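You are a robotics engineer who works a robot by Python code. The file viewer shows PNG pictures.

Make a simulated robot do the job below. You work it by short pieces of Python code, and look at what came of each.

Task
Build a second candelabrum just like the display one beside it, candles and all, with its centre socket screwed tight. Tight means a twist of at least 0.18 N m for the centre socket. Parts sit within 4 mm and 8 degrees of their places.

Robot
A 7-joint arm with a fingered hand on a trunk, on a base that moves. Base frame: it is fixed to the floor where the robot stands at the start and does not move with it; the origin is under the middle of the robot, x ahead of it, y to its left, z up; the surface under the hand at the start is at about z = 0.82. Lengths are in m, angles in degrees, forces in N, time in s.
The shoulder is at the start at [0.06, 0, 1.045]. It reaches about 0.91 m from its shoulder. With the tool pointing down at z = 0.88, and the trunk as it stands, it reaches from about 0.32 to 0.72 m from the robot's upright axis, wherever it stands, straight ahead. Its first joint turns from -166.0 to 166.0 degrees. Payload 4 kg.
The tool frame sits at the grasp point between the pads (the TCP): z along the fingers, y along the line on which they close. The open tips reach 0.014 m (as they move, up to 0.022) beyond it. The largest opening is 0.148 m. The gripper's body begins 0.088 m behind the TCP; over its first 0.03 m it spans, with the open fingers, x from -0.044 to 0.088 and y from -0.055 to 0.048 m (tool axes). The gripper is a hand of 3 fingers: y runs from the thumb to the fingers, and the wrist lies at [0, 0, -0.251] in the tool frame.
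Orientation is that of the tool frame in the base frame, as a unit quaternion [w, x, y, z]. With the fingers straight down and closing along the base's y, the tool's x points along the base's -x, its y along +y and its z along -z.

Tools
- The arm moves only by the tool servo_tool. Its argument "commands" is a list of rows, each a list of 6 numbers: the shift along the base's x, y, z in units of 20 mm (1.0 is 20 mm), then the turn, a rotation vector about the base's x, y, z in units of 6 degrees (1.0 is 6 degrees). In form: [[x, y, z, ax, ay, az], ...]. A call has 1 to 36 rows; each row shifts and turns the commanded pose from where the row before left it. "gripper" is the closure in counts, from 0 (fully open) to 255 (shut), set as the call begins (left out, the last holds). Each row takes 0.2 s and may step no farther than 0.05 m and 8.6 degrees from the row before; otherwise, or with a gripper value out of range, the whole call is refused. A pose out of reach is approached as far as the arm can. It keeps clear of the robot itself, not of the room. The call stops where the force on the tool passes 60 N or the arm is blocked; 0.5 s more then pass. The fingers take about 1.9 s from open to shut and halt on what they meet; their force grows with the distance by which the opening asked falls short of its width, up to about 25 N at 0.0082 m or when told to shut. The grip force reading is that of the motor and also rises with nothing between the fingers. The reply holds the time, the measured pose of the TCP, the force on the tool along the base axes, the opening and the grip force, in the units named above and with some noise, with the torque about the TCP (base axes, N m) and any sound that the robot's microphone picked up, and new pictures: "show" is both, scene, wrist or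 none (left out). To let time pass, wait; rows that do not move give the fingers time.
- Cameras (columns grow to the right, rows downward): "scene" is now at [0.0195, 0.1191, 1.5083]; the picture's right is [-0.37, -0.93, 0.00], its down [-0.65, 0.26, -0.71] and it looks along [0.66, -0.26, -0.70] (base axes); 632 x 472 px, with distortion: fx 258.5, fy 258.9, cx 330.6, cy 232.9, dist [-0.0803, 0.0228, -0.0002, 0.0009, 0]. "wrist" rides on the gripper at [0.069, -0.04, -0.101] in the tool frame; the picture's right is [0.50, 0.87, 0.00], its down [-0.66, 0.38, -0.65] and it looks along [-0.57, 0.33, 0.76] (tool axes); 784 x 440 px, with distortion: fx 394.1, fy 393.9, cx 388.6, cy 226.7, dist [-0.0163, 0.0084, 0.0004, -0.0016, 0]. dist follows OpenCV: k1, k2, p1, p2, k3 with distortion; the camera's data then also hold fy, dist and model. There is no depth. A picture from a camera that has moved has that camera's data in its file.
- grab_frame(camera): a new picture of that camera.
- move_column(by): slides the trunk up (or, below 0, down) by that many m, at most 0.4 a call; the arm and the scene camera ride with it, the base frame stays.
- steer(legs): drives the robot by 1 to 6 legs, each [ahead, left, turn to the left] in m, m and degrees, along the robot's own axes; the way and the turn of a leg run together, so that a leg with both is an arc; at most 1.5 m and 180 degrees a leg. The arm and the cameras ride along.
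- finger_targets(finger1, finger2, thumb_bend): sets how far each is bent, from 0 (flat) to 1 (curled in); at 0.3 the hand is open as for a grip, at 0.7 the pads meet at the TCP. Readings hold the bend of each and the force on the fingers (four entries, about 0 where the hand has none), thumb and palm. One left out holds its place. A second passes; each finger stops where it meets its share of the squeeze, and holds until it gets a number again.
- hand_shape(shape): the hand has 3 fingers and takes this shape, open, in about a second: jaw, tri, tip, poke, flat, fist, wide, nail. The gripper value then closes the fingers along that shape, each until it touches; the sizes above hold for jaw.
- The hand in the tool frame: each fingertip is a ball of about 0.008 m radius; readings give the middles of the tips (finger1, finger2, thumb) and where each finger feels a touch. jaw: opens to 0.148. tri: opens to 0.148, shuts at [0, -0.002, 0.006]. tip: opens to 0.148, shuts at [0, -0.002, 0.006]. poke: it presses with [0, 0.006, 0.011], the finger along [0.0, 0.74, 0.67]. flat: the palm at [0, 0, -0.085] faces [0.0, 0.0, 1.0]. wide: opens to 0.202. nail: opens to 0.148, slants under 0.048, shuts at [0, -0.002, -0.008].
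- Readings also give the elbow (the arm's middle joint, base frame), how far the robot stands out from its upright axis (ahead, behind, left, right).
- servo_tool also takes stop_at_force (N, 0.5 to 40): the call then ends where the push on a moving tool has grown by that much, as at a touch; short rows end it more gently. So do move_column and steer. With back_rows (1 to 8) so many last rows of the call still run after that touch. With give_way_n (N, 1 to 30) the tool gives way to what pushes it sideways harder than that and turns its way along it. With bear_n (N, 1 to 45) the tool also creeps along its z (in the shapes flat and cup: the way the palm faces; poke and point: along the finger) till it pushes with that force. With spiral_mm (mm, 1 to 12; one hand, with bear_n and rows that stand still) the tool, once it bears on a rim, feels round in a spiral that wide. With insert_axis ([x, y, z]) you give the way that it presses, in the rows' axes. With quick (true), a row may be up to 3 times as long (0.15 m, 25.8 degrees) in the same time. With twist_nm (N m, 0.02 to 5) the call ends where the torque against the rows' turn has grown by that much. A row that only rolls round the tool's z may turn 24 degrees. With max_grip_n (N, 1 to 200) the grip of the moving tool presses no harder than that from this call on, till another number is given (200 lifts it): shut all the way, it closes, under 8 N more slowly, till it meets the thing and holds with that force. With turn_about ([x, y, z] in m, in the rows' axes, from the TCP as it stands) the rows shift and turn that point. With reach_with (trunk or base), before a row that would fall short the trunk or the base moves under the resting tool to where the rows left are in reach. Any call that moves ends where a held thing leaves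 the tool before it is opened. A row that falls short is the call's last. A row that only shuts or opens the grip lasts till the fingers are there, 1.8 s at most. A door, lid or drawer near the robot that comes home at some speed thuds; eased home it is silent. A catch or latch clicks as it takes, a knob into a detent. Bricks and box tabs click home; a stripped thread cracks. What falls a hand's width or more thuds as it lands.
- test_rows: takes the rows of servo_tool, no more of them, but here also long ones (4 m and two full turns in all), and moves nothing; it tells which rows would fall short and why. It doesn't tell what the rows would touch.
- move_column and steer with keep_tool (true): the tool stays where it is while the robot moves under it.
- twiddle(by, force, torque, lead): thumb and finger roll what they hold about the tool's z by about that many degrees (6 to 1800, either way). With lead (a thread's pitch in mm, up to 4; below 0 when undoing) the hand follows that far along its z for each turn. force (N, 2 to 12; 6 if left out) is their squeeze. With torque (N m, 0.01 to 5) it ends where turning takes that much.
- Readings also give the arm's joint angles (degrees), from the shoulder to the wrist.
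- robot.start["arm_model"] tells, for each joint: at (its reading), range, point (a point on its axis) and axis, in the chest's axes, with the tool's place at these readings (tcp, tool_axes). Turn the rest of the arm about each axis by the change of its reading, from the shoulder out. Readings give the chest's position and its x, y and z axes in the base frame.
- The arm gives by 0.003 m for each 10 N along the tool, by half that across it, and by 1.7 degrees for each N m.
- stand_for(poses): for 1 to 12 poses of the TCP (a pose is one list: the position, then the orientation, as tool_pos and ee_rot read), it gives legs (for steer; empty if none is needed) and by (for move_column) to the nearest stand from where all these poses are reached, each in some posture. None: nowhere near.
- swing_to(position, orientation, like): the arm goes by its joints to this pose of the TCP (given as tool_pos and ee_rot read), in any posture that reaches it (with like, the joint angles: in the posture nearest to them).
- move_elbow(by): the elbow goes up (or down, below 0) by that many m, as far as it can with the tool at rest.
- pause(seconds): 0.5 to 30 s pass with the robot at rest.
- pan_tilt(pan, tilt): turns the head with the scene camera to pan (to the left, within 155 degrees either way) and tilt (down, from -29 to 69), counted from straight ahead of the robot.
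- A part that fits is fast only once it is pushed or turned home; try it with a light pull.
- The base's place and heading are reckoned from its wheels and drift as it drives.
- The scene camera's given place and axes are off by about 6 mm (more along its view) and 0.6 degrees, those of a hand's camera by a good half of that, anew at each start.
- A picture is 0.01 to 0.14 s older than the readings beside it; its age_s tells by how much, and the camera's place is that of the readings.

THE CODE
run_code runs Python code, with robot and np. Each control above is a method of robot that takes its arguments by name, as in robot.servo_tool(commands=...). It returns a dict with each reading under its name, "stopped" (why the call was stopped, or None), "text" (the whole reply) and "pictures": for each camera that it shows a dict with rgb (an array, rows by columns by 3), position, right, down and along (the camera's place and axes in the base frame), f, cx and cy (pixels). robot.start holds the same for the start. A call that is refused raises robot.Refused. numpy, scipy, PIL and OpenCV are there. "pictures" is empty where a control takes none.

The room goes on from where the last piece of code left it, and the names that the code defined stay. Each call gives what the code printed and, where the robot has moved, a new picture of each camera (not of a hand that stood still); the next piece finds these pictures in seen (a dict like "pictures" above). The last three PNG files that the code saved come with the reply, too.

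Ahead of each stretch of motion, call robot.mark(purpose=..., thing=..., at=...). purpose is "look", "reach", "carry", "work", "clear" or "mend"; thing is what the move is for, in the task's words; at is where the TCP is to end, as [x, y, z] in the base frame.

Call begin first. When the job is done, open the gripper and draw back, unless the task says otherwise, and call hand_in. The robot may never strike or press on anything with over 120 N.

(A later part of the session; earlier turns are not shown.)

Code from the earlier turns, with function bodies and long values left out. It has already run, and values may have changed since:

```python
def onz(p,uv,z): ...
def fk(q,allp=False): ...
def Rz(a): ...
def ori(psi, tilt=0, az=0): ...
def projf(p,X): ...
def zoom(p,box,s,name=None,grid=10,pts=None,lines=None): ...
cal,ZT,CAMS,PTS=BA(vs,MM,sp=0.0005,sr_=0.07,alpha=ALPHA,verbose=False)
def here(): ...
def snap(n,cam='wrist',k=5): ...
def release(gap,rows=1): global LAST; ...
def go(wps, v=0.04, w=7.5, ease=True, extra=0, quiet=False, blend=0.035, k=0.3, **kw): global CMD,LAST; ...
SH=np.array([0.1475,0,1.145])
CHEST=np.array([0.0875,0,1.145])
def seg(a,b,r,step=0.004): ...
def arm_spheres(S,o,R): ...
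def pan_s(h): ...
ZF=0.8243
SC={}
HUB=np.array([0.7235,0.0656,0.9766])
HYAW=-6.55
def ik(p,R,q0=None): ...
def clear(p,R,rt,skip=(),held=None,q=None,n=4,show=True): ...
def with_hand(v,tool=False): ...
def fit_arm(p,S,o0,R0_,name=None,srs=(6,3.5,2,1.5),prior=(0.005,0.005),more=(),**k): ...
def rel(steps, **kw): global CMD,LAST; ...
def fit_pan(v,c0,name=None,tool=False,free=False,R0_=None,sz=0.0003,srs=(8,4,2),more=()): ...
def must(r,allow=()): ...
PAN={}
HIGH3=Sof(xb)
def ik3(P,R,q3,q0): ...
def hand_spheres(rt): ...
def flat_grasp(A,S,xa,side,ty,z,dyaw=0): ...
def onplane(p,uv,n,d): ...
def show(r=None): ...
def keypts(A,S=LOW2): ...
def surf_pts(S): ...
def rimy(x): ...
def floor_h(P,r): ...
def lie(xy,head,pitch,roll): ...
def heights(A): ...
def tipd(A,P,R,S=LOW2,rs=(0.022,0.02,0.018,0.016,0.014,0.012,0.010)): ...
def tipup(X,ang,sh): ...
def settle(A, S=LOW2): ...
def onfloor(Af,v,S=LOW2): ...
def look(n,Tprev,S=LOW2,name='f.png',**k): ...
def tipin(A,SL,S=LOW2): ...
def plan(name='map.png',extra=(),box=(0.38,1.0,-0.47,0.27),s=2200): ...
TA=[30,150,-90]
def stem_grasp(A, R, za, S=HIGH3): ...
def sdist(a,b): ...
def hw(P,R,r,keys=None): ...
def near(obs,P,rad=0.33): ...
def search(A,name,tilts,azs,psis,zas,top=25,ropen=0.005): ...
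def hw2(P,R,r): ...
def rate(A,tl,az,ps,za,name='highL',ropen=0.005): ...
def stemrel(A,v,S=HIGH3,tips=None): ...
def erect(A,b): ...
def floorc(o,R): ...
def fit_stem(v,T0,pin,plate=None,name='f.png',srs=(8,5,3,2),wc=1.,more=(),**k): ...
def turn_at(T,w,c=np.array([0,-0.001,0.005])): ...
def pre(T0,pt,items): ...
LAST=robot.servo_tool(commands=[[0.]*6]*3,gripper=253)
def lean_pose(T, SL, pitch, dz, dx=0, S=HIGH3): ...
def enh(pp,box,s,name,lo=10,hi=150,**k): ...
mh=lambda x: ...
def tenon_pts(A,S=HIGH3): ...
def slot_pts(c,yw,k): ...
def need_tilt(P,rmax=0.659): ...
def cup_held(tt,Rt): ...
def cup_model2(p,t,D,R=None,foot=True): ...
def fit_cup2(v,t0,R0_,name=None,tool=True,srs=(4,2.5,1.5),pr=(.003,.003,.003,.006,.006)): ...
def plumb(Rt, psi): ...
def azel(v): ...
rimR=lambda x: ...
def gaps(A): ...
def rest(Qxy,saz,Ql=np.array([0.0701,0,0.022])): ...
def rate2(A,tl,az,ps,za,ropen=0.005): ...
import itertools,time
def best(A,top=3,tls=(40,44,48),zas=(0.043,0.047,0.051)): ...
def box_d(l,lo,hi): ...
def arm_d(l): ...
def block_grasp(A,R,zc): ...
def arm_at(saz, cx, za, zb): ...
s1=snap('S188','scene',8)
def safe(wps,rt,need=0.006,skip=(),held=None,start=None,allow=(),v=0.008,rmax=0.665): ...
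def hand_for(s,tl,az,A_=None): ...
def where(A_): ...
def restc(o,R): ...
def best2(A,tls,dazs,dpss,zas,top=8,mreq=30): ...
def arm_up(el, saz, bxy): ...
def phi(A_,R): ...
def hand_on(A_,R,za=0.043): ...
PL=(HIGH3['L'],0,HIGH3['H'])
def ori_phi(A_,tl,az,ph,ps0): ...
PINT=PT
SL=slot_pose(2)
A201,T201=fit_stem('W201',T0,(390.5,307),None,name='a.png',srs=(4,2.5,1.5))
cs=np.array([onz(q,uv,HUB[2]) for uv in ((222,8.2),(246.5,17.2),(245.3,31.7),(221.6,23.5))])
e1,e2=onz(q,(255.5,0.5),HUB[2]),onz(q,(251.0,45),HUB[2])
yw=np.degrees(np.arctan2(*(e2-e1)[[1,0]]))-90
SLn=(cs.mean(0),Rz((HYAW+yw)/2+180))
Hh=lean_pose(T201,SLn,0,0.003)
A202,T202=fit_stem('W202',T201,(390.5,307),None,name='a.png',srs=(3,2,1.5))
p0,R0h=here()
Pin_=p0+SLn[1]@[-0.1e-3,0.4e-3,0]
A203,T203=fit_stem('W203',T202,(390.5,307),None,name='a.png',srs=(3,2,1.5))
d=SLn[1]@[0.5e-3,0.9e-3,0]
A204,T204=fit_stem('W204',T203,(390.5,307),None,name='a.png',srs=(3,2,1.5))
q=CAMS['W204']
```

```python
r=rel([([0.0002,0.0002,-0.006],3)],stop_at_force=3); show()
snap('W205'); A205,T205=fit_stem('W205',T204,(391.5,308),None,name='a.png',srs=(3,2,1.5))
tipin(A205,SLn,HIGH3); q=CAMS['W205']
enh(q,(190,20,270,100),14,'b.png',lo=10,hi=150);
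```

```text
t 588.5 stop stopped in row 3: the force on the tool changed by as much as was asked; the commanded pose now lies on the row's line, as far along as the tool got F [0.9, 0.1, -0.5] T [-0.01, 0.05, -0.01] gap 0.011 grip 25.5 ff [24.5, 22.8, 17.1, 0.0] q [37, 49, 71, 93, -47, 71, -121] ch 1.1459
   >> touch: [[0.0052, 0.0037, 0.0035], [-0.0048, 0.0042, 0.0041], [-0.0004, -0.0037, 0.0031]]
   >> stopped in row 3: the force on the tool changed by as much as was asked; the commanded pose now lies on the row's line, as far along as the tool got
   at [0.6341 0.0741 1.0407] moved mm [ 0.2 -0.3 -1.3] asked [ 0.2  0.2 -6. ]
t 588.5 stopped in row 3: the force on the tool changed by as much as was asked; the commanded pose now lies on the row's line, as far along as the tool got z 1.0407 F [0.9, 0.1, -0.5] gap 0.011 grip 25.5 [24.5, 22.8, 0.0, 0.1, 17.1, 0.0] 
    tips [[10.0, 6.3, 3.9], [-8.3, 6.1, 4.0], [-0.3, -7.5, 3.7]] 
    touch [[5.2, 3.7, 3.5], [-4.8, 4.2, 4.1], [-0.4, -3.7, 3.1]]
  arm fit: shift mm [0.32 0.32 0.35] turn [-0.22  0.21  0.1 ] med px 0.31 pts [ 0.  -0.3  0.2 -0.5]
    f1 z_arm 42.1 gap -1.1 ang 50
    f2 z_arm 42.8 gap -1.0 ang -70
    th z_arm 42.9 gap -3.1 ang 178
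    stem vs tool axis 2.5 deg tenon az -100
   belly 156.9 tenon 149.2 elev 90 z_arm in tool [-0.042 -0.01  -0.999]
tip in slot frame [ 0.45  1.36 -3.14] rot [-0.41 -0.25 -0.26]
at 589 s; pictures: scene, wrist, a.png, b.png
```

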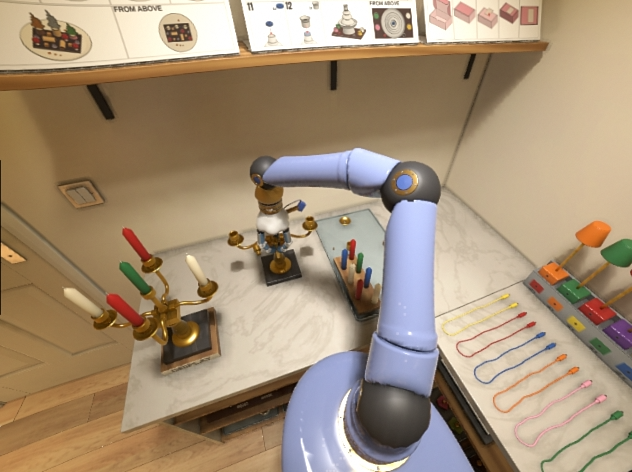

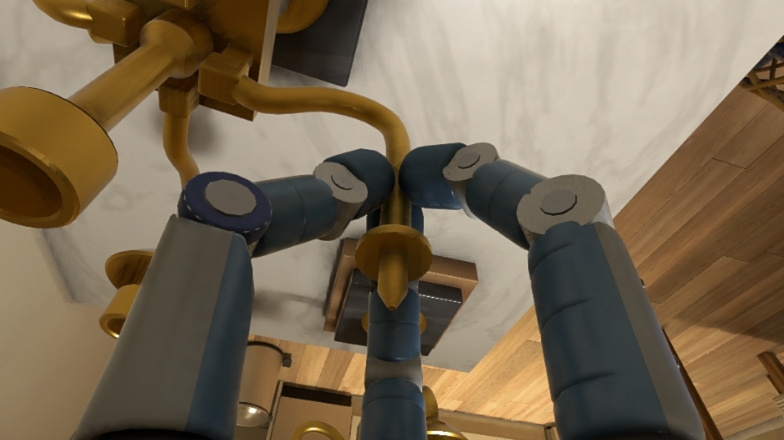

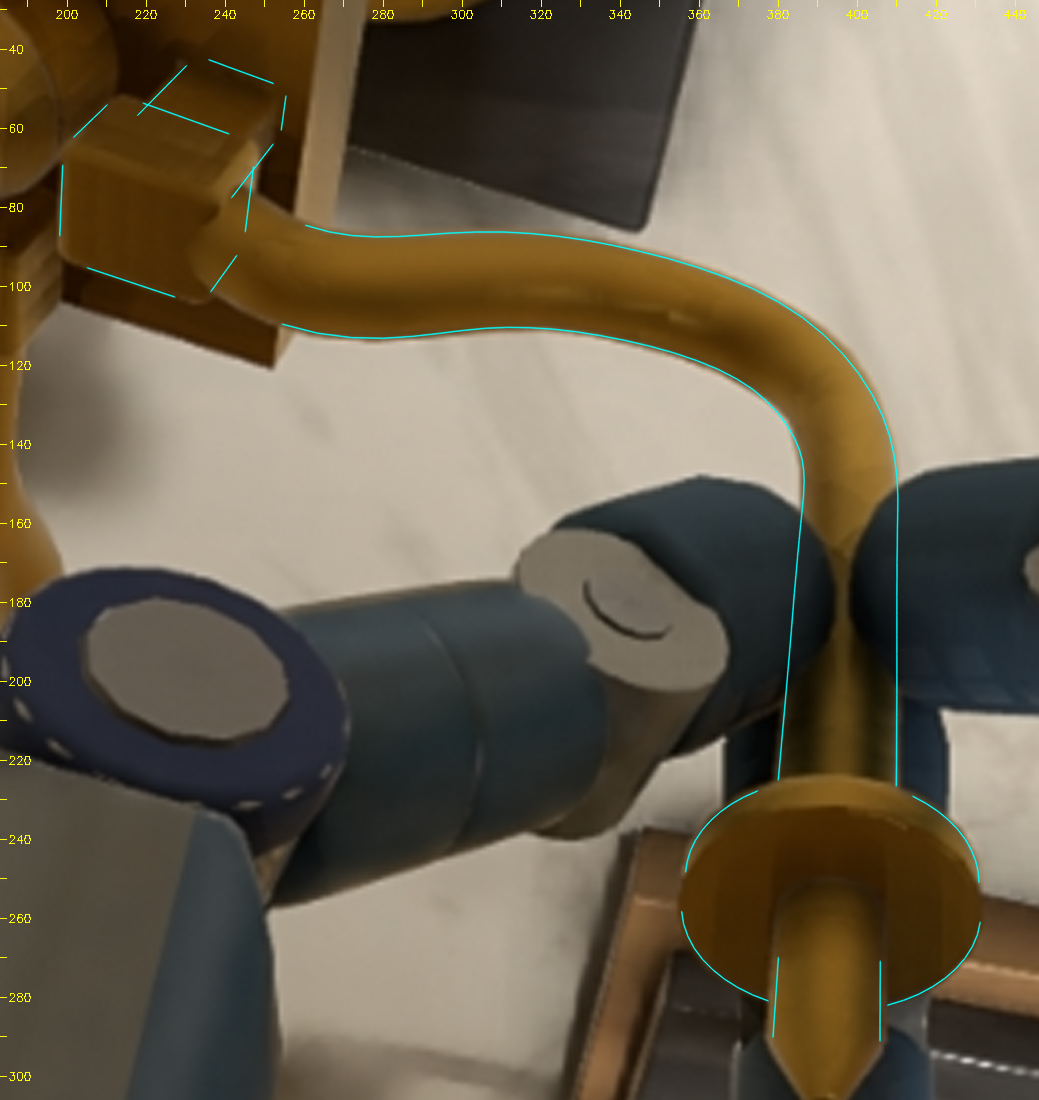

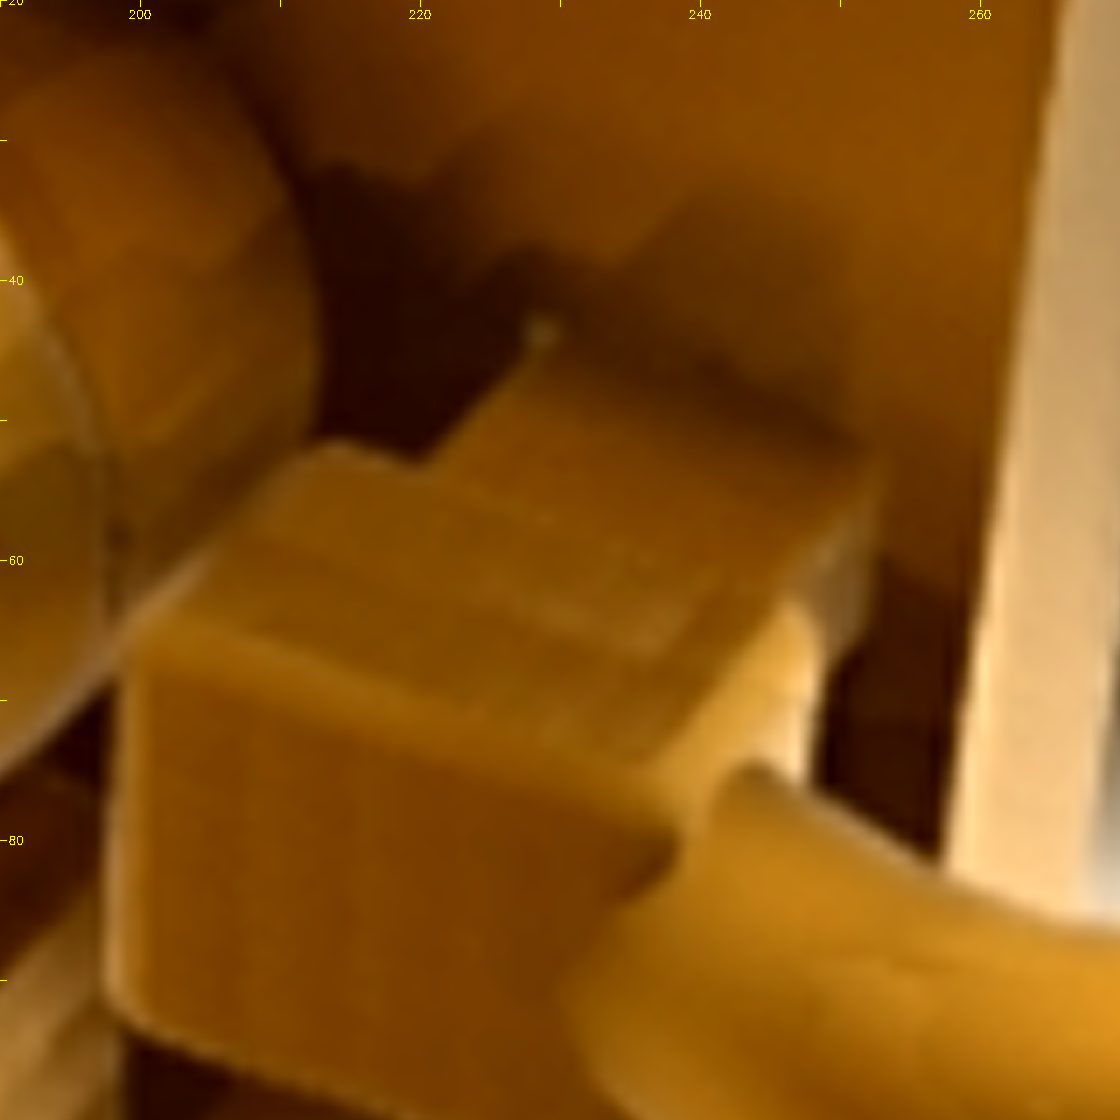

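```python
r=rel([([0.0006,0.0007,-0.001],1),([0,0,-0.006],3)],stop_at_force=3.5); show()
snap('W206'); A206,T206=fit_stem('W206',T205,(391.5,307.5),None,name=None,srs=(3,2,1.5),tenon=False)
tipin(A206,SLn,HIGH3); q=CAMS['W206']
enh(q,(190,20,270,100),14,'b.png',lo=10,hi=150);
```

```text
t 589.9 stop None F [-0.5, -0.6, -0.7] T [-0.02, 0.02, 0.02] gap 0.011 grip 25.0 ff [24.4, 22.5, 17.0, 0.0] q [37, 49, 70, 93, -47, 70, -121] ch 1.1459
   >> touch: [[0.0045, 0.0037, 0.0037], [-0.0039, 0.0036, 0.0037], [-0.0004, -0.0039, 0.0043]]
   at [0.6345 0.0751 1.0333] moved mm [ 0.4  1.1 -7.3] asked [ 0.6  0.7 -7. ]
t 589.9 None z 1.0333 F [-0.5, -0.6, -0.7] gap 0.011 grip 25.0 [24.4, 22.5, 0.1, 0.0, 17.0, 0.0] 
    tips [[10.0, 6.3, 3.9], [-8.3, 6.1, 4.0], [-0.3, -7.5, 3.7]] 
    touch [[4.5, 3.7, 3.7], [-3.9, 3.6, 3.7], [-0.4, -3.9, 4.3]]
  arm fit: shift mm [0.43 0.13 0.38] turn [-0.19  0.16  0.29] med px 0.26 pts [-0.7 -0.   0.  -0.4]
    f1 z_arm 42.2 gap -1.0 ang 50
    f2 z_arm 42.9 gap -1.1 ang -70
    th z_arm 43.0 gap -3.1 ang 178
    stem vs tool axis 2.7 deg tenon az -99
   belly 149.3 tenon 141.5 elev 89 z_arm in tool [-0.045 -0.013 -0.999]
tip in slot frame [  0.41   0.47 -10.84] rot [-0.33 -0.44 -0.41]
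at 590 s; pictures: scene, wrist, b.png
```

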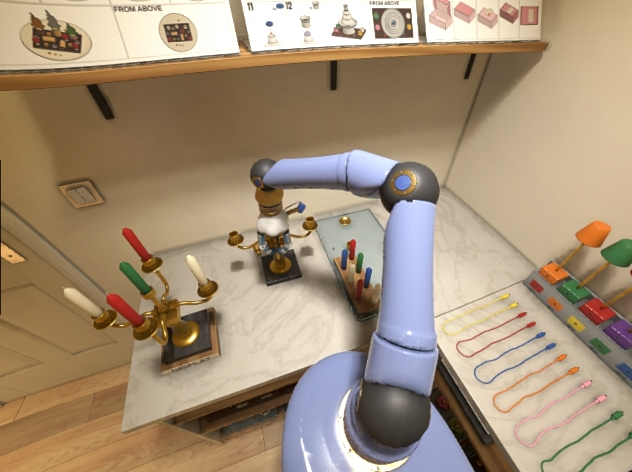

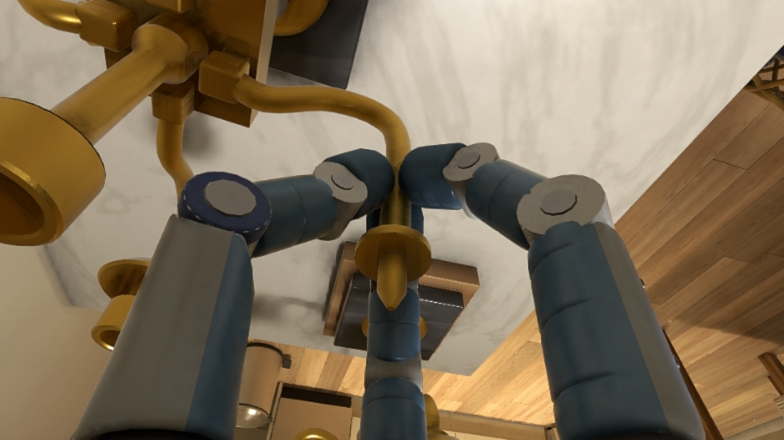

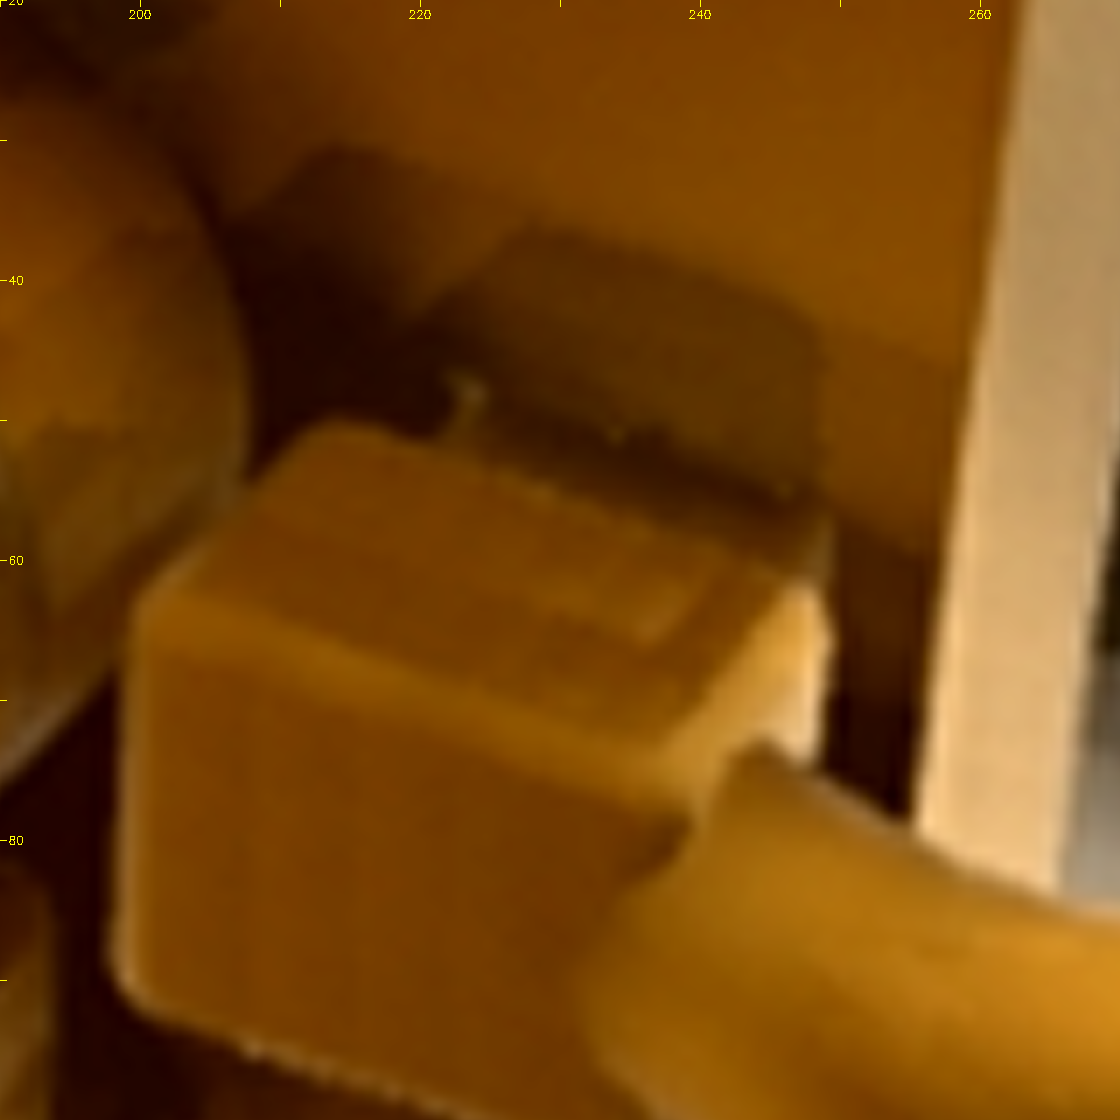

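```python
robot.mark(purpose='work',thing='near high arm',at=[0.6345,0.0751,1.0235])
r=rel([([0,0,-0.0125],5)],stop_at_force=4); show()
snap('W207'); A207,T207=fit_stem('W207',T206,(391,307.5),None,name=None,srs=(3,2,1.5),tenon=False)
tipin(A207,SLn,HIGH3); q=CAMS['W207']
enh(q,(180,20,280,120),11,'b.png',lo=10,hi=150);
```

```text
t 591.6 stop stopped in row 5: the force on the tool changed by as much as was asked; the commanded pose now lies on the row's line, as far along as the tool got F [-0.8, -0.2, 0.6] T [-0.06, 0.02, 0.0] gap 0.0111 grip 25.3 ff [24.9, 22.8, 16.6, 0.0] q [36, 50, 70, 94, -48, 69, -121] ch 1.1459
   >> touch: [[0.0053, 0.0041, 0.0035], [-0.0049, 0.0029, 0.0036], [-0.0004, -0.0053, 0.004]]
   >> stopped in row 5: the force on the tool changed by as much as was asked; the commanded pose now lies on the row's line, as far along as the tool got
   at [0.6334 0.0755 1.0245] moved mm [-1.1  0.4 -8.8] asked [  0.    0.  -12.5]
t 591.6 stopped in row 5: the force on the tool changed by as much as was asked; the commanded pose now lies on the row's line, as far along as the tool got z 1.024 F [-0.8, -0.2, 0.6] gap 0.0111 grip 25.3 [24.9, 22.8, 0.0, 0.1, 16.6, 0.0] 
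    tips [[10.0, 6.3, 3.9], [-8.3, 6.1, 4.0], [-0.3, -7.5, 3.7]] 
    touch [[5.3, 4.1, 3.5], [-4.9, 2.9, 3.6], [-0.4, -5.3, 4.0]]
  arm fit: shift mm [ 0.27 -0.49 -0.99] turn [ 0.52 -0.19  0.22] med px 0.29 pts [ 1.6  0.9 -0.2 -0.5]
    f1 z_arm 41.9 gap -1.1 ang 50
    f2 z_arm 42.6 gap -0.9 ang -70
    th z_arm 42.6 gap -3.1 ang 180
    stem vs tool axis 2.4 deg tenon az -99
   belly 141.1 tenon 133.8 elev 90 z_arm in tool [-0.041 -0.004 -0.999]
tip in slot frame [  0.83   0.64 -18.55] rot [-0.34  0.17 -0.61]
at 592 s; pictures: scene, wrist, b.png
```

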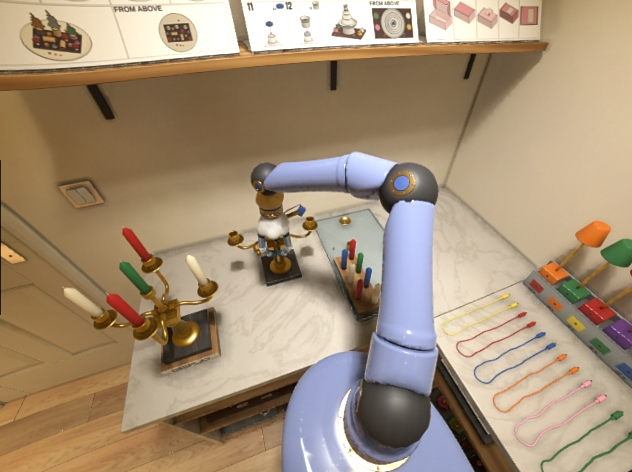

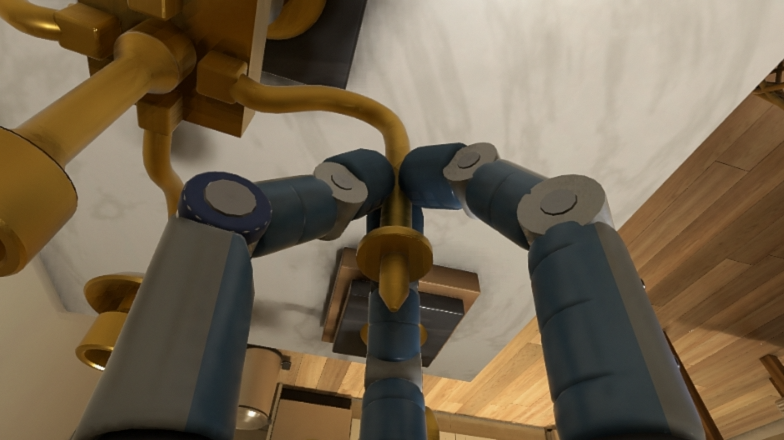

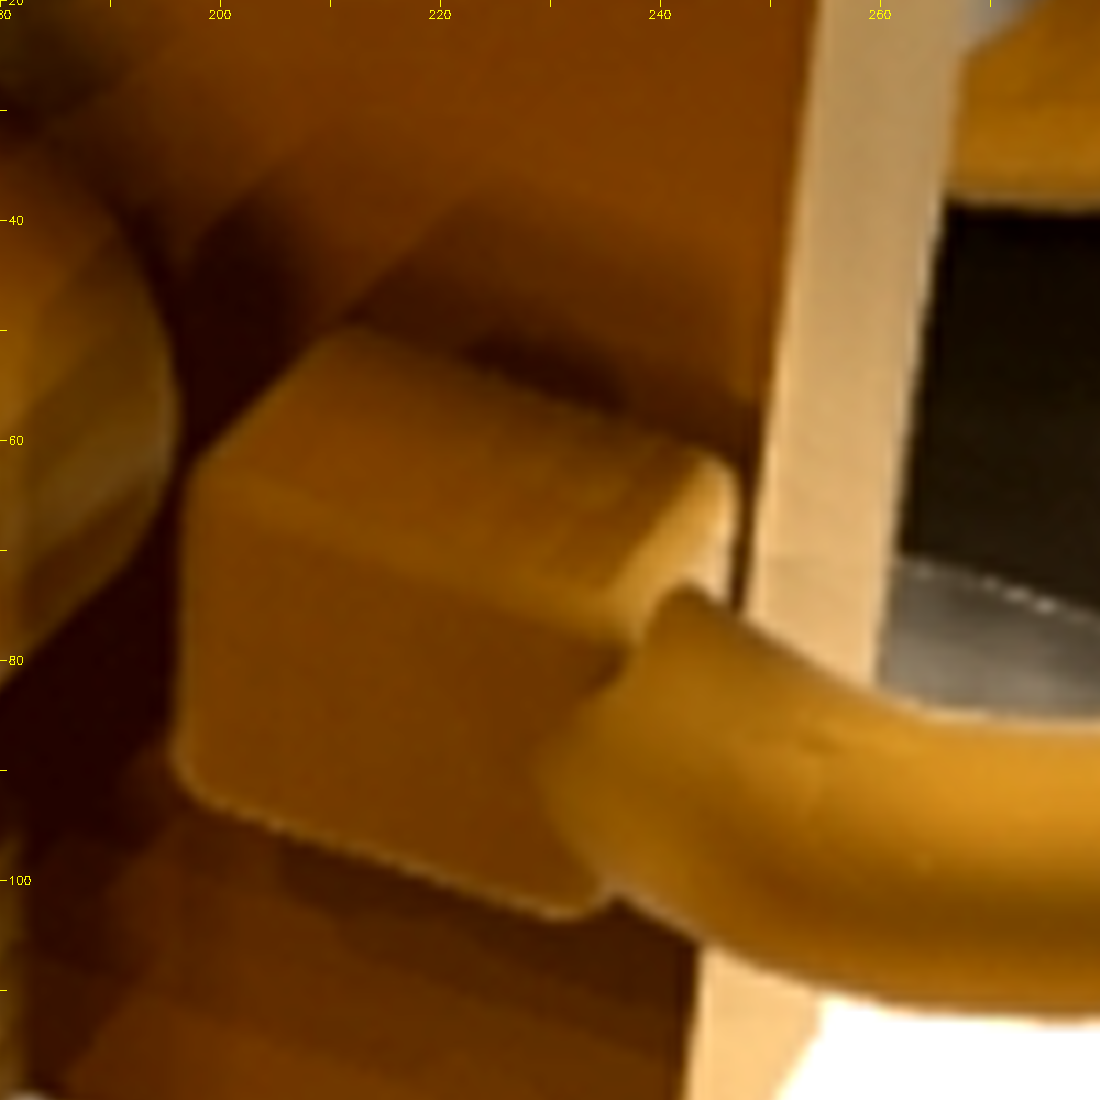

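```python
AN=(A207[0],SLn[1]); SC['highN']=arm_spheres(HIGH3,*AN)
print({k:(v.min(0).round(3).tolist(),v.max(0).round(3).tolist()) for k,v in hand_spheres(0.02).items() if k not in('f1','f2','th') and 'tip' not in k})
d=SC['display'];print('display',d[:,:3].min(0),d[:,:3].max(0),len(d))
cX=onz(s1,(258.2,252.8),0.835);print(cX,onz(s1,(259.8,256.8),0.832),onz(s1,(257.0,249.0),0.835))
plan(box=(0.38,1.0,-0.30,0.55),s=1800,extra=[SC['display'],SC['low4']])
for az in (-70,-55,-40,-25,-10,5,20):
    o=[]
    for tl in (12,20,30,40,50,60,70):
        R=ori(0,tl,az);P=np.array([0.838,0.14,0.836])-0.005*R[:,2];rc=np.linalg.norm(P-0.251*R[:,2]-SH)
        if rc>0.664: o.append('   %d:far        '%tl);continue
        q,_=ik(P,R,[0,80,0,30,0,50,-90]);b=(-9,)
        for ps in range(-180,180,30):
            R=ori(ps,tl,az);c=[x_ for x_ in clear(P,R,0.03,skip=('cupX',),q=q,show=False) if x_[2]!='floor' or x_[1] in('cam','palm')][0]
            if c[0]>b[0]: b=(c[0],ps,c[1],c[2])
        o.append('%d:%.0f %d %s/%s'%(tl,b[0]*1e3,*b[1:]))
    print(az,' | '.join(o))
```

```text
{'palm': ([-0.034, -0.035, -0.122, 0.015], [0.035, 0.035, -0.1, 0.016]), 'wrist': ([0.0, 0.0, -0.251, 0.042], [0.0, 0.0, -0.15, 0.042]), 'cam': ([0.03, -0.044, -0.135, 0.012], [0.075, -0.017, -0.11, 0.021])}
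display [0.4758 0.2838 0.84  ] [0.659  0.5276 1.2244] 74
[0.836  0.1376 0.835 ] [0.8157 0.1357 0.832 ] [0.8581 0.1384 0.835 ]
-70    12:far         |    20:far         |    30:far         |    40:far         |    50:far         |    60:far         |    70:far        
-55    12:far         |    20:far         |    30:far         |    40:far         |    50:far         |    60:far         |    70:far        
-40    12:far         | 20:-15 -180 wrist/panL | 30:-37 -180 wrist/panL | 40:-21 -180 wrist/panL | 50:-7 -150 fore/display | 60:-31 -180 fore/display | 70:-28 -180 fore/display
-25    12:far         | 20:-20 -180 wrist/panL | 30:-42 -180 wrist/cupL | 40:-37 -180 wrist/low4 | 50:-10 -150 wrist/low4 | 60:-0 -120 fore/display | 70:1 30 fore/display
-10 12:8 -150 wrist/panL | 20:-15 -180 wrist/panL | 30:-38 -180 wrist/panL | 40:-43 -180 wrist/low4 | 50:-13 -180 wrist/low4 | 60:10 120 palm/base | 70:-4 150 palm/base
5 12:5 -150 fore/socket | 20:-3 -150 wrist/panL | 30:-23 -180 wrist/low4 | 40:-37 -180 wrist/low4 | 50:-11 -180 wrist/hub | 60:-1 -120 palm/stem | 70:-11 -150 f2/base
20 12:-5 -180 fore/socket | 20:-15 -180 fore/socket | 30:-30 -180 fore/socket | 40:-40 -180 wrist/low4 | 50:-44 -180 fore/highN | 60:-35 -180 fore/highN | 70:-30 -180 wrist/stem
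at 592 s; pictures: map.png
```

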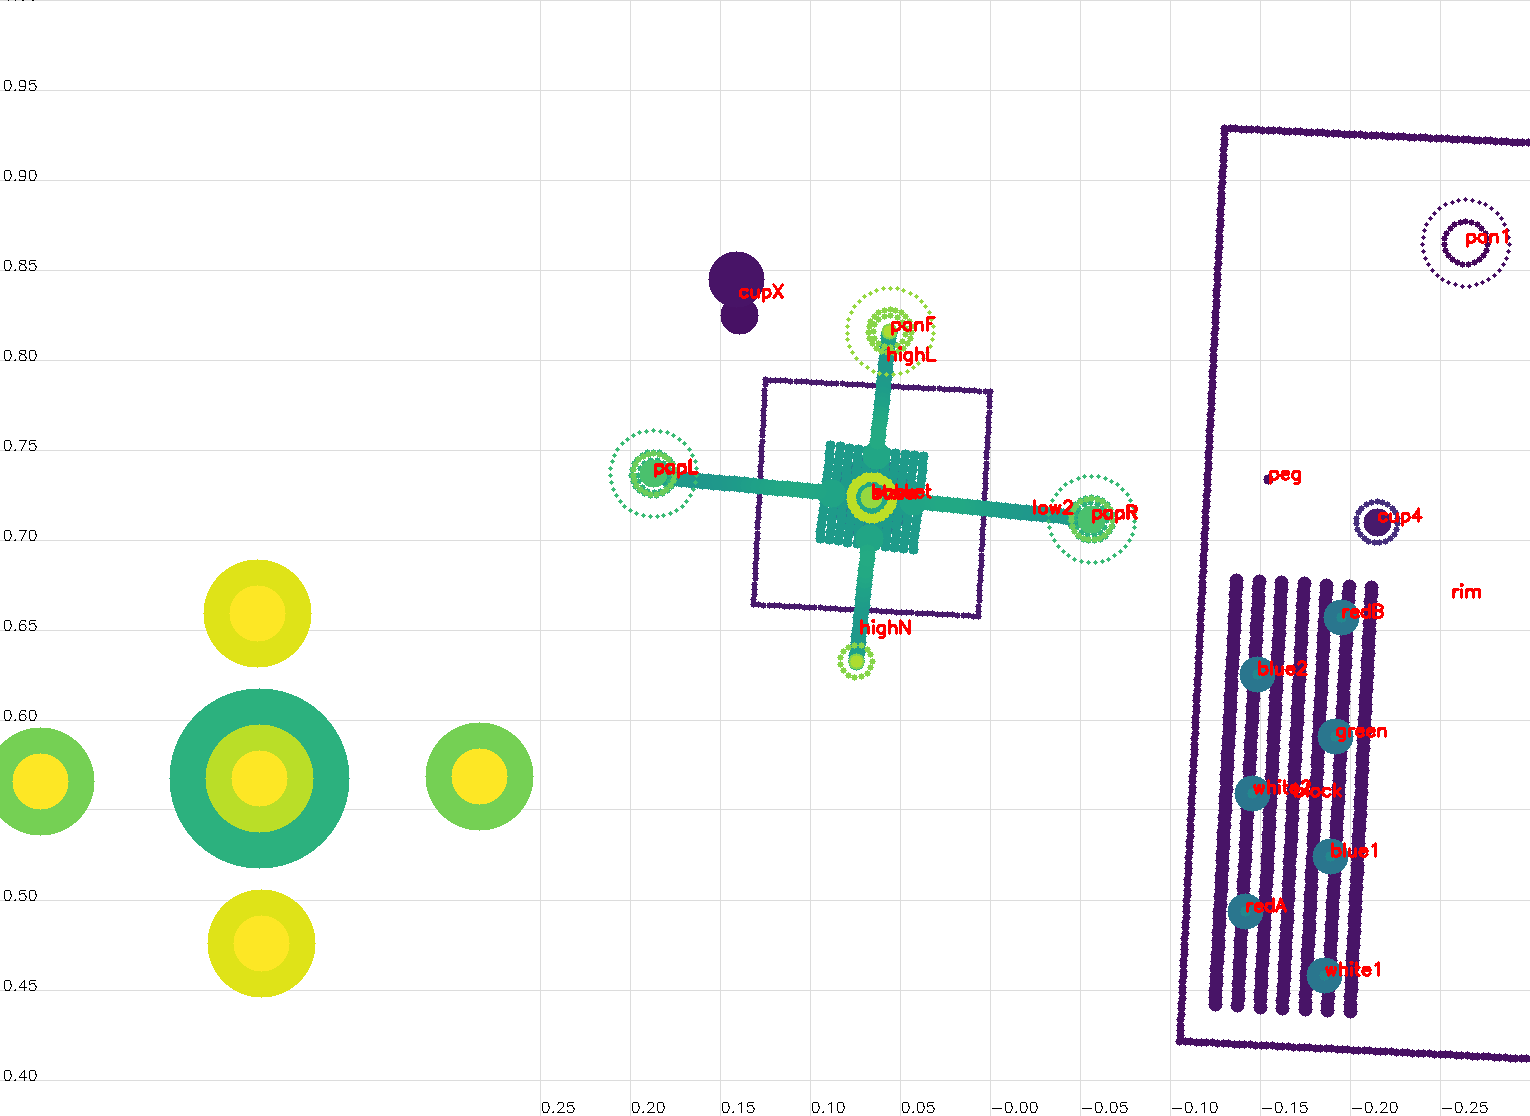

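```python
s2=snap('S208','scene',8); q=np.array(LAST['joint angles'],float); pts=fk(q,True)[2]+CHEST; p0,R0h=here(); print(pts,LAST['elbow'],CHEST,p0-0.251*R0h[:,2])
OFF=np.array([-2.2,-2.8])
def outline(a,b,r):
    L=[]
    for sg in (-1,1):
        P=np.linspace(a,b,8);n=np.cross(b-a,P-s2['position']);n/=np.linalg.norm(n,axis=1)[:,None];L.append(projf(s2,P+sg*r*n)+OFF)
    return L
wr=p0-0.251*R0h[:,2];el=np.array(LAST['elbow'])
zoom(s2,(235,130,455,260),8,'a.png',lines=outline(el,wr,0.035)+outline(wr,p0-0.14*R0h[:,2],0.032)+outline(p0-0.125*R0h[:,2],p0-0.095*R0h[:,2],0.05),pts=projf(s2,np.array([wr,el,p0]))+OFF);
```

```text
[[ 0.1475  0.      0.9833]
 [ 0.1475  0.      1.1452]
 [ 0.2096 -0.0464  1.2098]
 [ 0.3816 -0.1322  1.351 ]
 [ 0.4775 -0.0797  1.3416]
 [ 0.6295  0.064   1.2736]
 [ 0.6307  0.0671  1.2037]] [0.381, -0.1315, 1.3551] [0.0875 0.     1.145 ] [0.6286 0.0644 1.2752]
at 592 s; pictures: a.png
```

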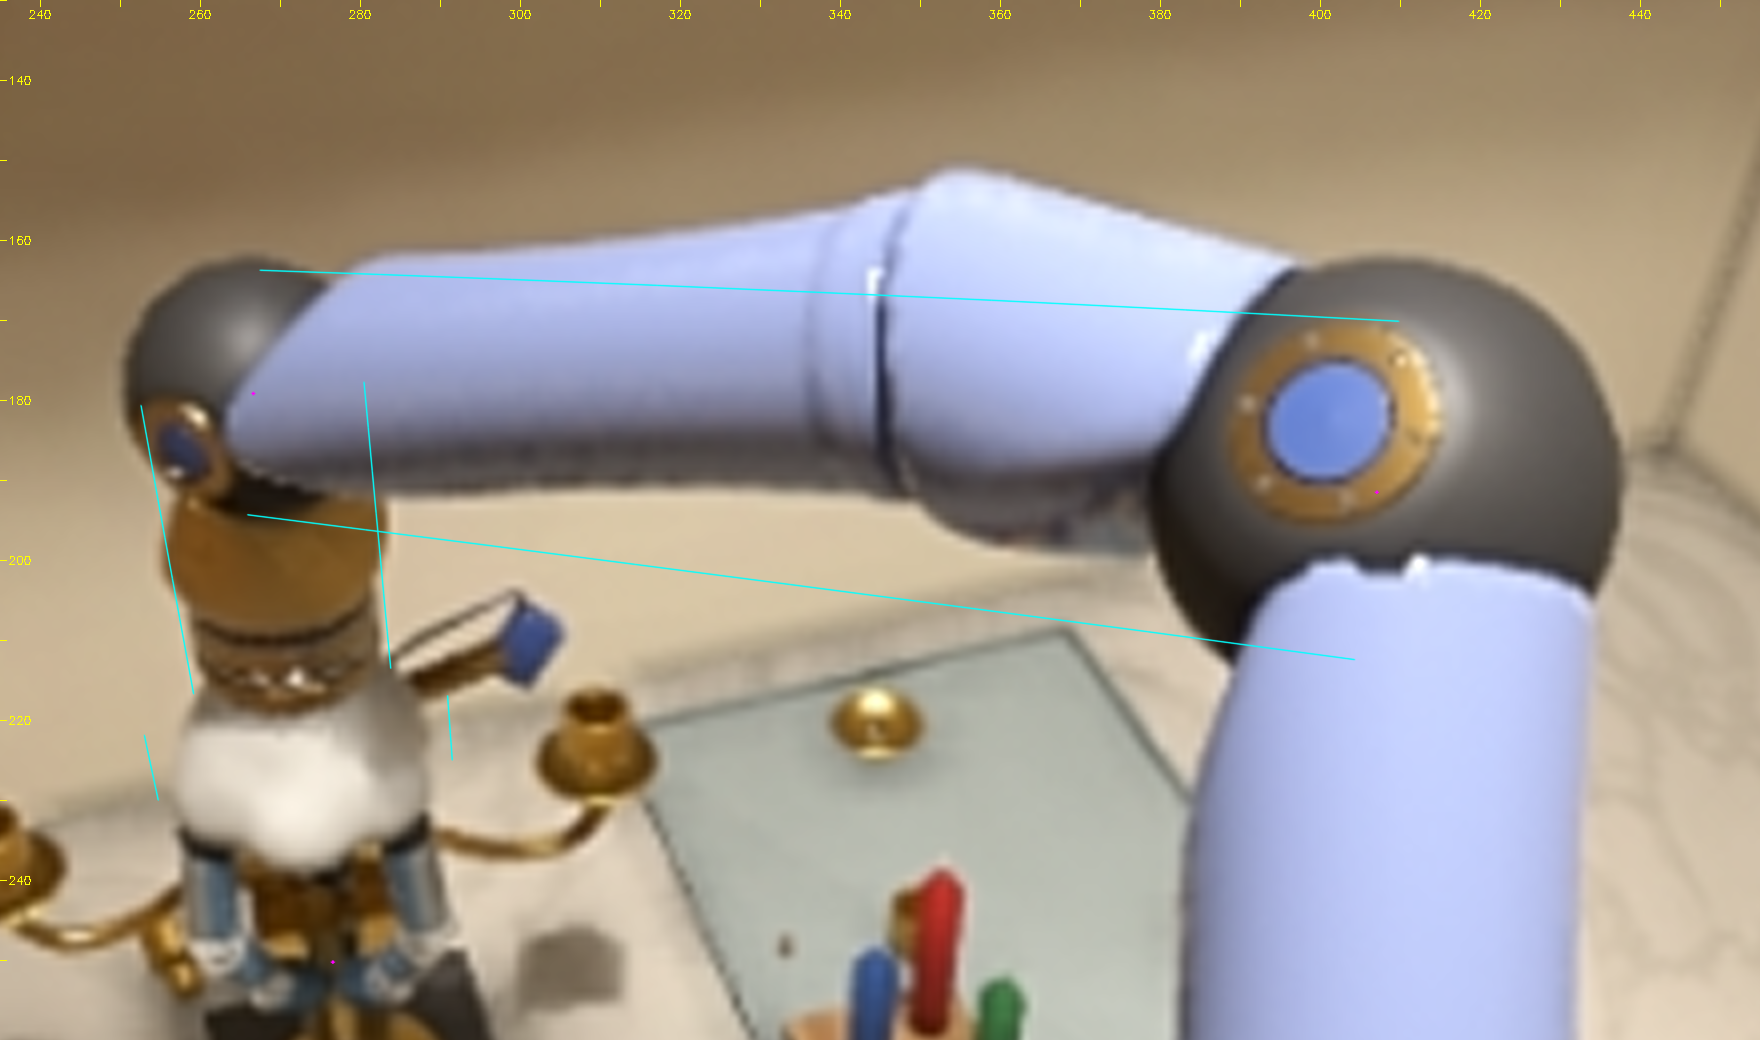

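```python
def body(p,R,rt,q=None,held=None):
    h=dict(hand_spheres(rt));h['wrist']=np.r_[seg([0,0,-0.15],[0,0,-0.235],0.034,0.012),[[0,0,-0.251,0.038]]]
    if held is not None: h['held']=held
    parts={k:np.c_[np.array(p)+s[:,:3]@R.T,s[:,3]] for k,s in h.items()}
    if q is not None:
        pts=fk(q,True)[2]+CHEST;parts['fore']=np.r_[seg(pts[5],pts[4],0.037,0.012),seg(pts[4],pts[3],0.048,0.02)];parts['upper']=seg(pts[1],pts[3],0.058,0.02)
    return parts
def clear(p,R,rt,skip=(),held=None,q=None,n=4,show=True):
    res=[]
    for a,s in body(p,R,rt,q,held).items():
        intray=(s[:,0]>0.41)&(s[:,0]<0.93)&(s[:,1]>-0.38-0.05*(s[:,0]-0.41))&(s[:,1]<-0.105-0.05*(s[:,0]-0.42))
        res.append(((s[:,2]-s[:,3]-np.where(intray,ZF,0.8205)).min(),a,'floor'))
        res.append(((0.985+0.05*s[:,1]-s[:,0]-s[:,3]).min(),a,'wall'))
        res.append(((np.hypot(np.maximum(0,0.795+0.05*s[:,1]-s[:,0]),np.maximum(0,1.465-s[:,2]))-s[:,3]).min(),a,'shelf'))
        lo,hi=s[:,:3].min(0)-0.13,s[:,:3].max(0)+0.13
        for b,o in SC.items():
            if b in skip: continue
            o=o[((o[:,:3]>lo)&(o[:,:3]<hi)).all(1)]
            if len(o): res.append((sdist(s,o),a,b))
    res.sort();wr=np.array(p)-0.251*R[:,2]
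    if show: print('   reach %.3f'%np.linalg.norm(wr-SH),'' if q is None else 'q '+str(np.round(q).astype(int)),' '.join('%s/%s %.1f'%(a,b,d*1e3) for d,a,b in res[:n]))
    return res
def lean_for(P,az,rmax=0.660):
    for t in np.arange(0,40,0.25):
        if np.linalg.norm(P-0.251*ori(0,t,az)[:,2]-SH)<=rmax: return t
t0=time.time()
for z in (0.842,0.87,0.90,0.93,0.96,0.99,1.02,1.05,1.08):
    out=[]
    for x_,y_ in (((0.838,0.138),) if z<0.88 else ((0.835,0.14),(0.835,0.155),(0.85,0.15),(0.84,0.17))):
        P=np.array([x_,y_,z])
        for az in (-5,10,25):
            tl=lean_for(P,az);q=ik3(P,ori(-147,tl,az),33,np.array([0,75,33,27,-30,70,80.]))
            for ps in ((-147,) if z<0.88 else (-147,-165,-180)):
                c=[k for k in clear(P,ori(ps,tl,az),0.028,skip=('cupX',),q=q,show=False) if k[2]!='floor'][0];out.append((c[0],x_,y_,tl,az,ps,c[1],c[2]))
    out.sort(reverse=True);print(z,' | '.join('%.1f (%.3f,%.3f) t%.1f az%d ps%d %s/%s'%(o[0]*1e3,*o[1:]) for o in out[:3]))
print(time.time()-t0)
```

```text
0.842 14.5 (0.838,0.138) t11.2 az-5 ps-147 fore/socket | 7.0 (0.838,0.138) t10.8 az10 ps-147 fore/socket | 0.6 (0.838,0.138) t11.2 az25 ps-147 fore/socket
0.87 27.1 (0.838,0.138) t10.8 az-5 ps-147 wrist/panF | 18.1 (0.838,0.138) t10.5 az10 ps-147 wrist/panF | 9.2 (0.838,0.138) t10.8 az25 ps-147 wrist/panF
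0.9 24.7 (0.850,0.150) t13.5 az10 ps-180 palm/panL | 24.2 (0.850,0.150) t13.5 az10 ps-165 palm/panL | 24.0 (0.850,0.150) t13.5 az10 ps-147 palm/panL
0.93 22.0 (0.850,0.150) t14.5 az-5 ps-180 palm/panL | 21.3 (0.850,0.150) t14.5 az-5 ps-165 palm/panL | 21.2 (0.850,0.150) t14.5 az-5 ps-147 palm/panL
0.96 26.0 (0.840,0.170) t13.2 az25 ps-180 palm/cupL | 25.8 (0.840,0.170) t13.2 az25 ps-147 palm/cupL | 25.7 (0.840,0.170) t13.2 az25 ps-165 palm/cupL
0.99 38.4 (0.840,0.170) t13.8 az10 ps-165 palm/cupL | 36.5 (0.840,0.170) t14.0 az25 ps-165 palm/panF | 36.0 (0.835,0.155) t12.5 az-5 ps-180 f2/panL
1.02 43.5 (0.835,0.155) t13.8 az-5 ps-180 f2/panL | 42.9 (0.840,0.170) t15.8 az-5 ps-165 f2/panF | 41.9 (0.835,0.155) t13.0 az10 ps-180 f2/panF
1.05 50.2 (0.840,0.170) t16.5 az25 ps-180 f2/cupL | 49.6 (0.840,0.170) t16.2 az10 ps-180 f2/cupL | 48.8 (0.840,0.170) t17.2 az-5 ps-180 f2/cupL
1.08 61.2 (0.840,0.170) t19.0 az-5 ps-180 f2/panF | 60.3 (0.840,0.170) t18.0 az10 ps-180 f2/panF | 59.5 (0.840,0.170) t18.2 az25 ps-180 f2/panF
4.60359525680542
at 592 s; pictures: none, as the robot has not moved
```

```python
c1,_=fit_pan('W161',np.array(PAN['pan1']),'a.png',more=['W182','W152'])
SC['pan1']=pan_s(c1)
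TIPS0=np.array([Rz(t)@[0.009,0,0] for t in TA])+[0,0,0.0058]
def drag_pose(xy,ps,az,dz):
    tl=lean_for(np.r_[xy,0.842],az,0.659)+0.5;R=ori(ps,tl,az);w=TIPS0@R.T;low=np.argsort(w[:,2])[:2]
    return np.r_[np.array(xy)-w[low,:2].mean(0),0.8264+0.0090+dz-w[:,2].min()],R
D0=drag_pose(c1[:2]+[-0.001,0.0004],-50,-20,0.0);print(D0[0],azel(D0[1][:,2]))
p0,R0h=here()
W1=[(p0+[0,0,0.035],R0h),(p0+[-0.002,0,0.072],ori(70,2,82))]
WP=[(np.array([0.65,-0.04,1.115]),ori(40,0,0)),(np.array([0.75,-0.19,1.06]),ori(-10,10,-18)),(np.array([0.85,-0.26,0.93]),ori(-46,23,-20)),(D0[0]+[0,0,0.028],D0[1])]
safe(W1,0.025,need=0.004,v=0.004); safe(WP,0.02,need=0.012,start=W1[-1])
```

```text
pan [ 0.8651 -0.2649  0.8271] shift [-0.2  0.8  0.3] tilt [0.2 0.5] med 0.48
[ 0.8654 -0.265   0.8426] (-20, -64)
   safe: n 19 reach 0.528 f1tip/highN 3.8@8 thtip/highN 5.7@7 f2tip/highN 6.4@7 f1/highN 7.3@6 th/highN 7.5@5 f2/highN 9.7@6 q6 67 q7 -157..-152
Traceback (most recent call last):
  File "code362", line 12, in <module>
    safe(W1,0.025,need=0.004,v=0.004); safe(WP,0.02,need=0.012,start=W1[-1])
    ~~~~^^^^^^^^^^^^^^^^^^^^^^^^^^^^^
  File "code329", line 14, in safe
    if bad or mx>rmax: raise Halt('too close: %s reach %.3f'%(bad[:3],mx))
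                       ^^^^^^^^^^^^^^^^^^^^^^^^^^^^^^^^^^^^^^^^^^^^^^^^^^^
Halt: too close: [(('f1tip', 'highN'), np.float64(0.0037931192586297103))] reach 0.528
at 592 s; pictures: a.png
```

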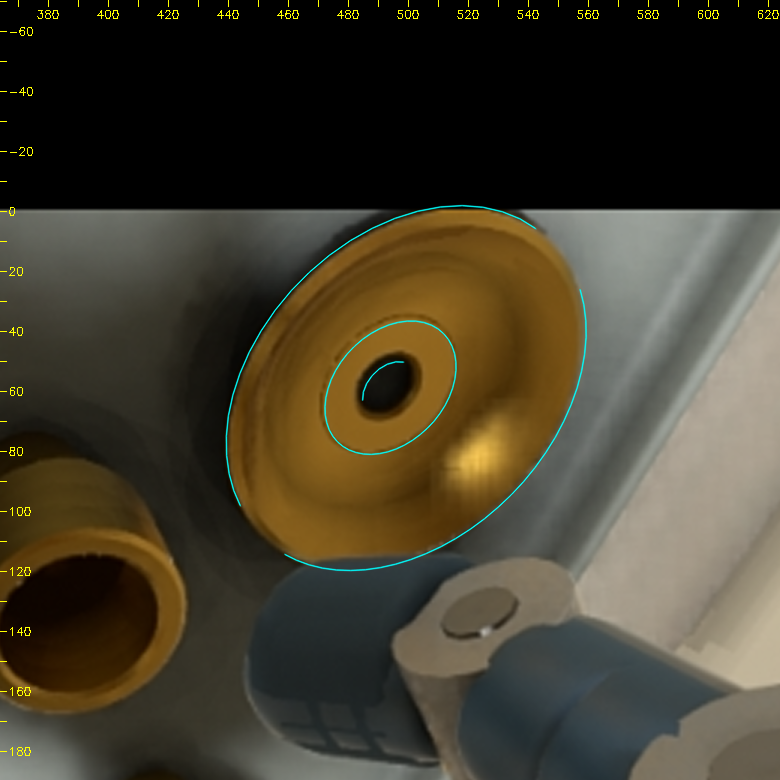

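```python
W1=[(p0+[-0.001,0,0.035],R0h),(p0+[-0.002,0,0.072],ori(70,2,82))]
safe(W1,0.027,need=0.005,v=0.004); safe(WP,0.027,need=0.012,start=W1[-1],allow=('floor','pan1'))
robot.mark(purpose='clear',thing='near high arm',at=[float(x_) for x_ in W1[-1][0]])
release(0.038,3); snap('W209')
must(go(W1,v=0.025)); snap('W210')
AN=fit_arm(with_hand('W210'),HIGH3,*AN,name='a.png',more=[with_hand('W209')])
pinN=AN[0]+AN[1]@np.array(PINT); plN=AN[0]+AN[1]@np.array(PL); print(AN[0],AN[1][:,2],pinN,plN)
SC['highN']=arm_spheres(HIGH3,*AN)
```

```text
safe: n 19 reach 0.528 f1tip/highN 6.4@8 thtip/highN 7.0@7 f2tip/highN 8.5@7 th/highN 8.7@6 f1/highN 9.8@6 f2/highN 11.7@5 q6 67 q7 -157..-152
   safe: n 68 reach 0.655 f2tip/highN 16.3@2 f1tip/pan1 16.7@67 thtip/pan1 16.7@67 f1/pan1 20.0@67 th/pan1 21.1@67 f2/highN 21.6@3 q6 71 q7 -149..-60
released: gap 0.0386 F [-0.6, -0.6, 0.4]
t 594.6 stop None F [0.8, -0.4, 0.0] T [0.03, -0.01, 0.04] gap 0.0387 grip 0.0 ff [0.0, 0.0, 0.1, 0.0] q [35, 45, 72, 86, -42, 79, -121] ch 1.1459
   at [0.6333 0.0762 1.096 ] err mm [ 1.9  0.8 -0.5] deg [-0.28  0.16  0.22]
  arm fit: shift mm [0.47 0.27 0.9 ] turn [ 0.22 -0.62 -0.14] med px 0.39 sd [0.03 0.04 0.07] [0.05 0.04 0.05]
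[0.7026 0.0672 0.9794] [-0.0108 -0.0038  0.9999] [0.6322 0.0744 1.0681] [0.6324 0.0745 1.0517]
at 595 s; pictures: scene, wrist, a.png
```

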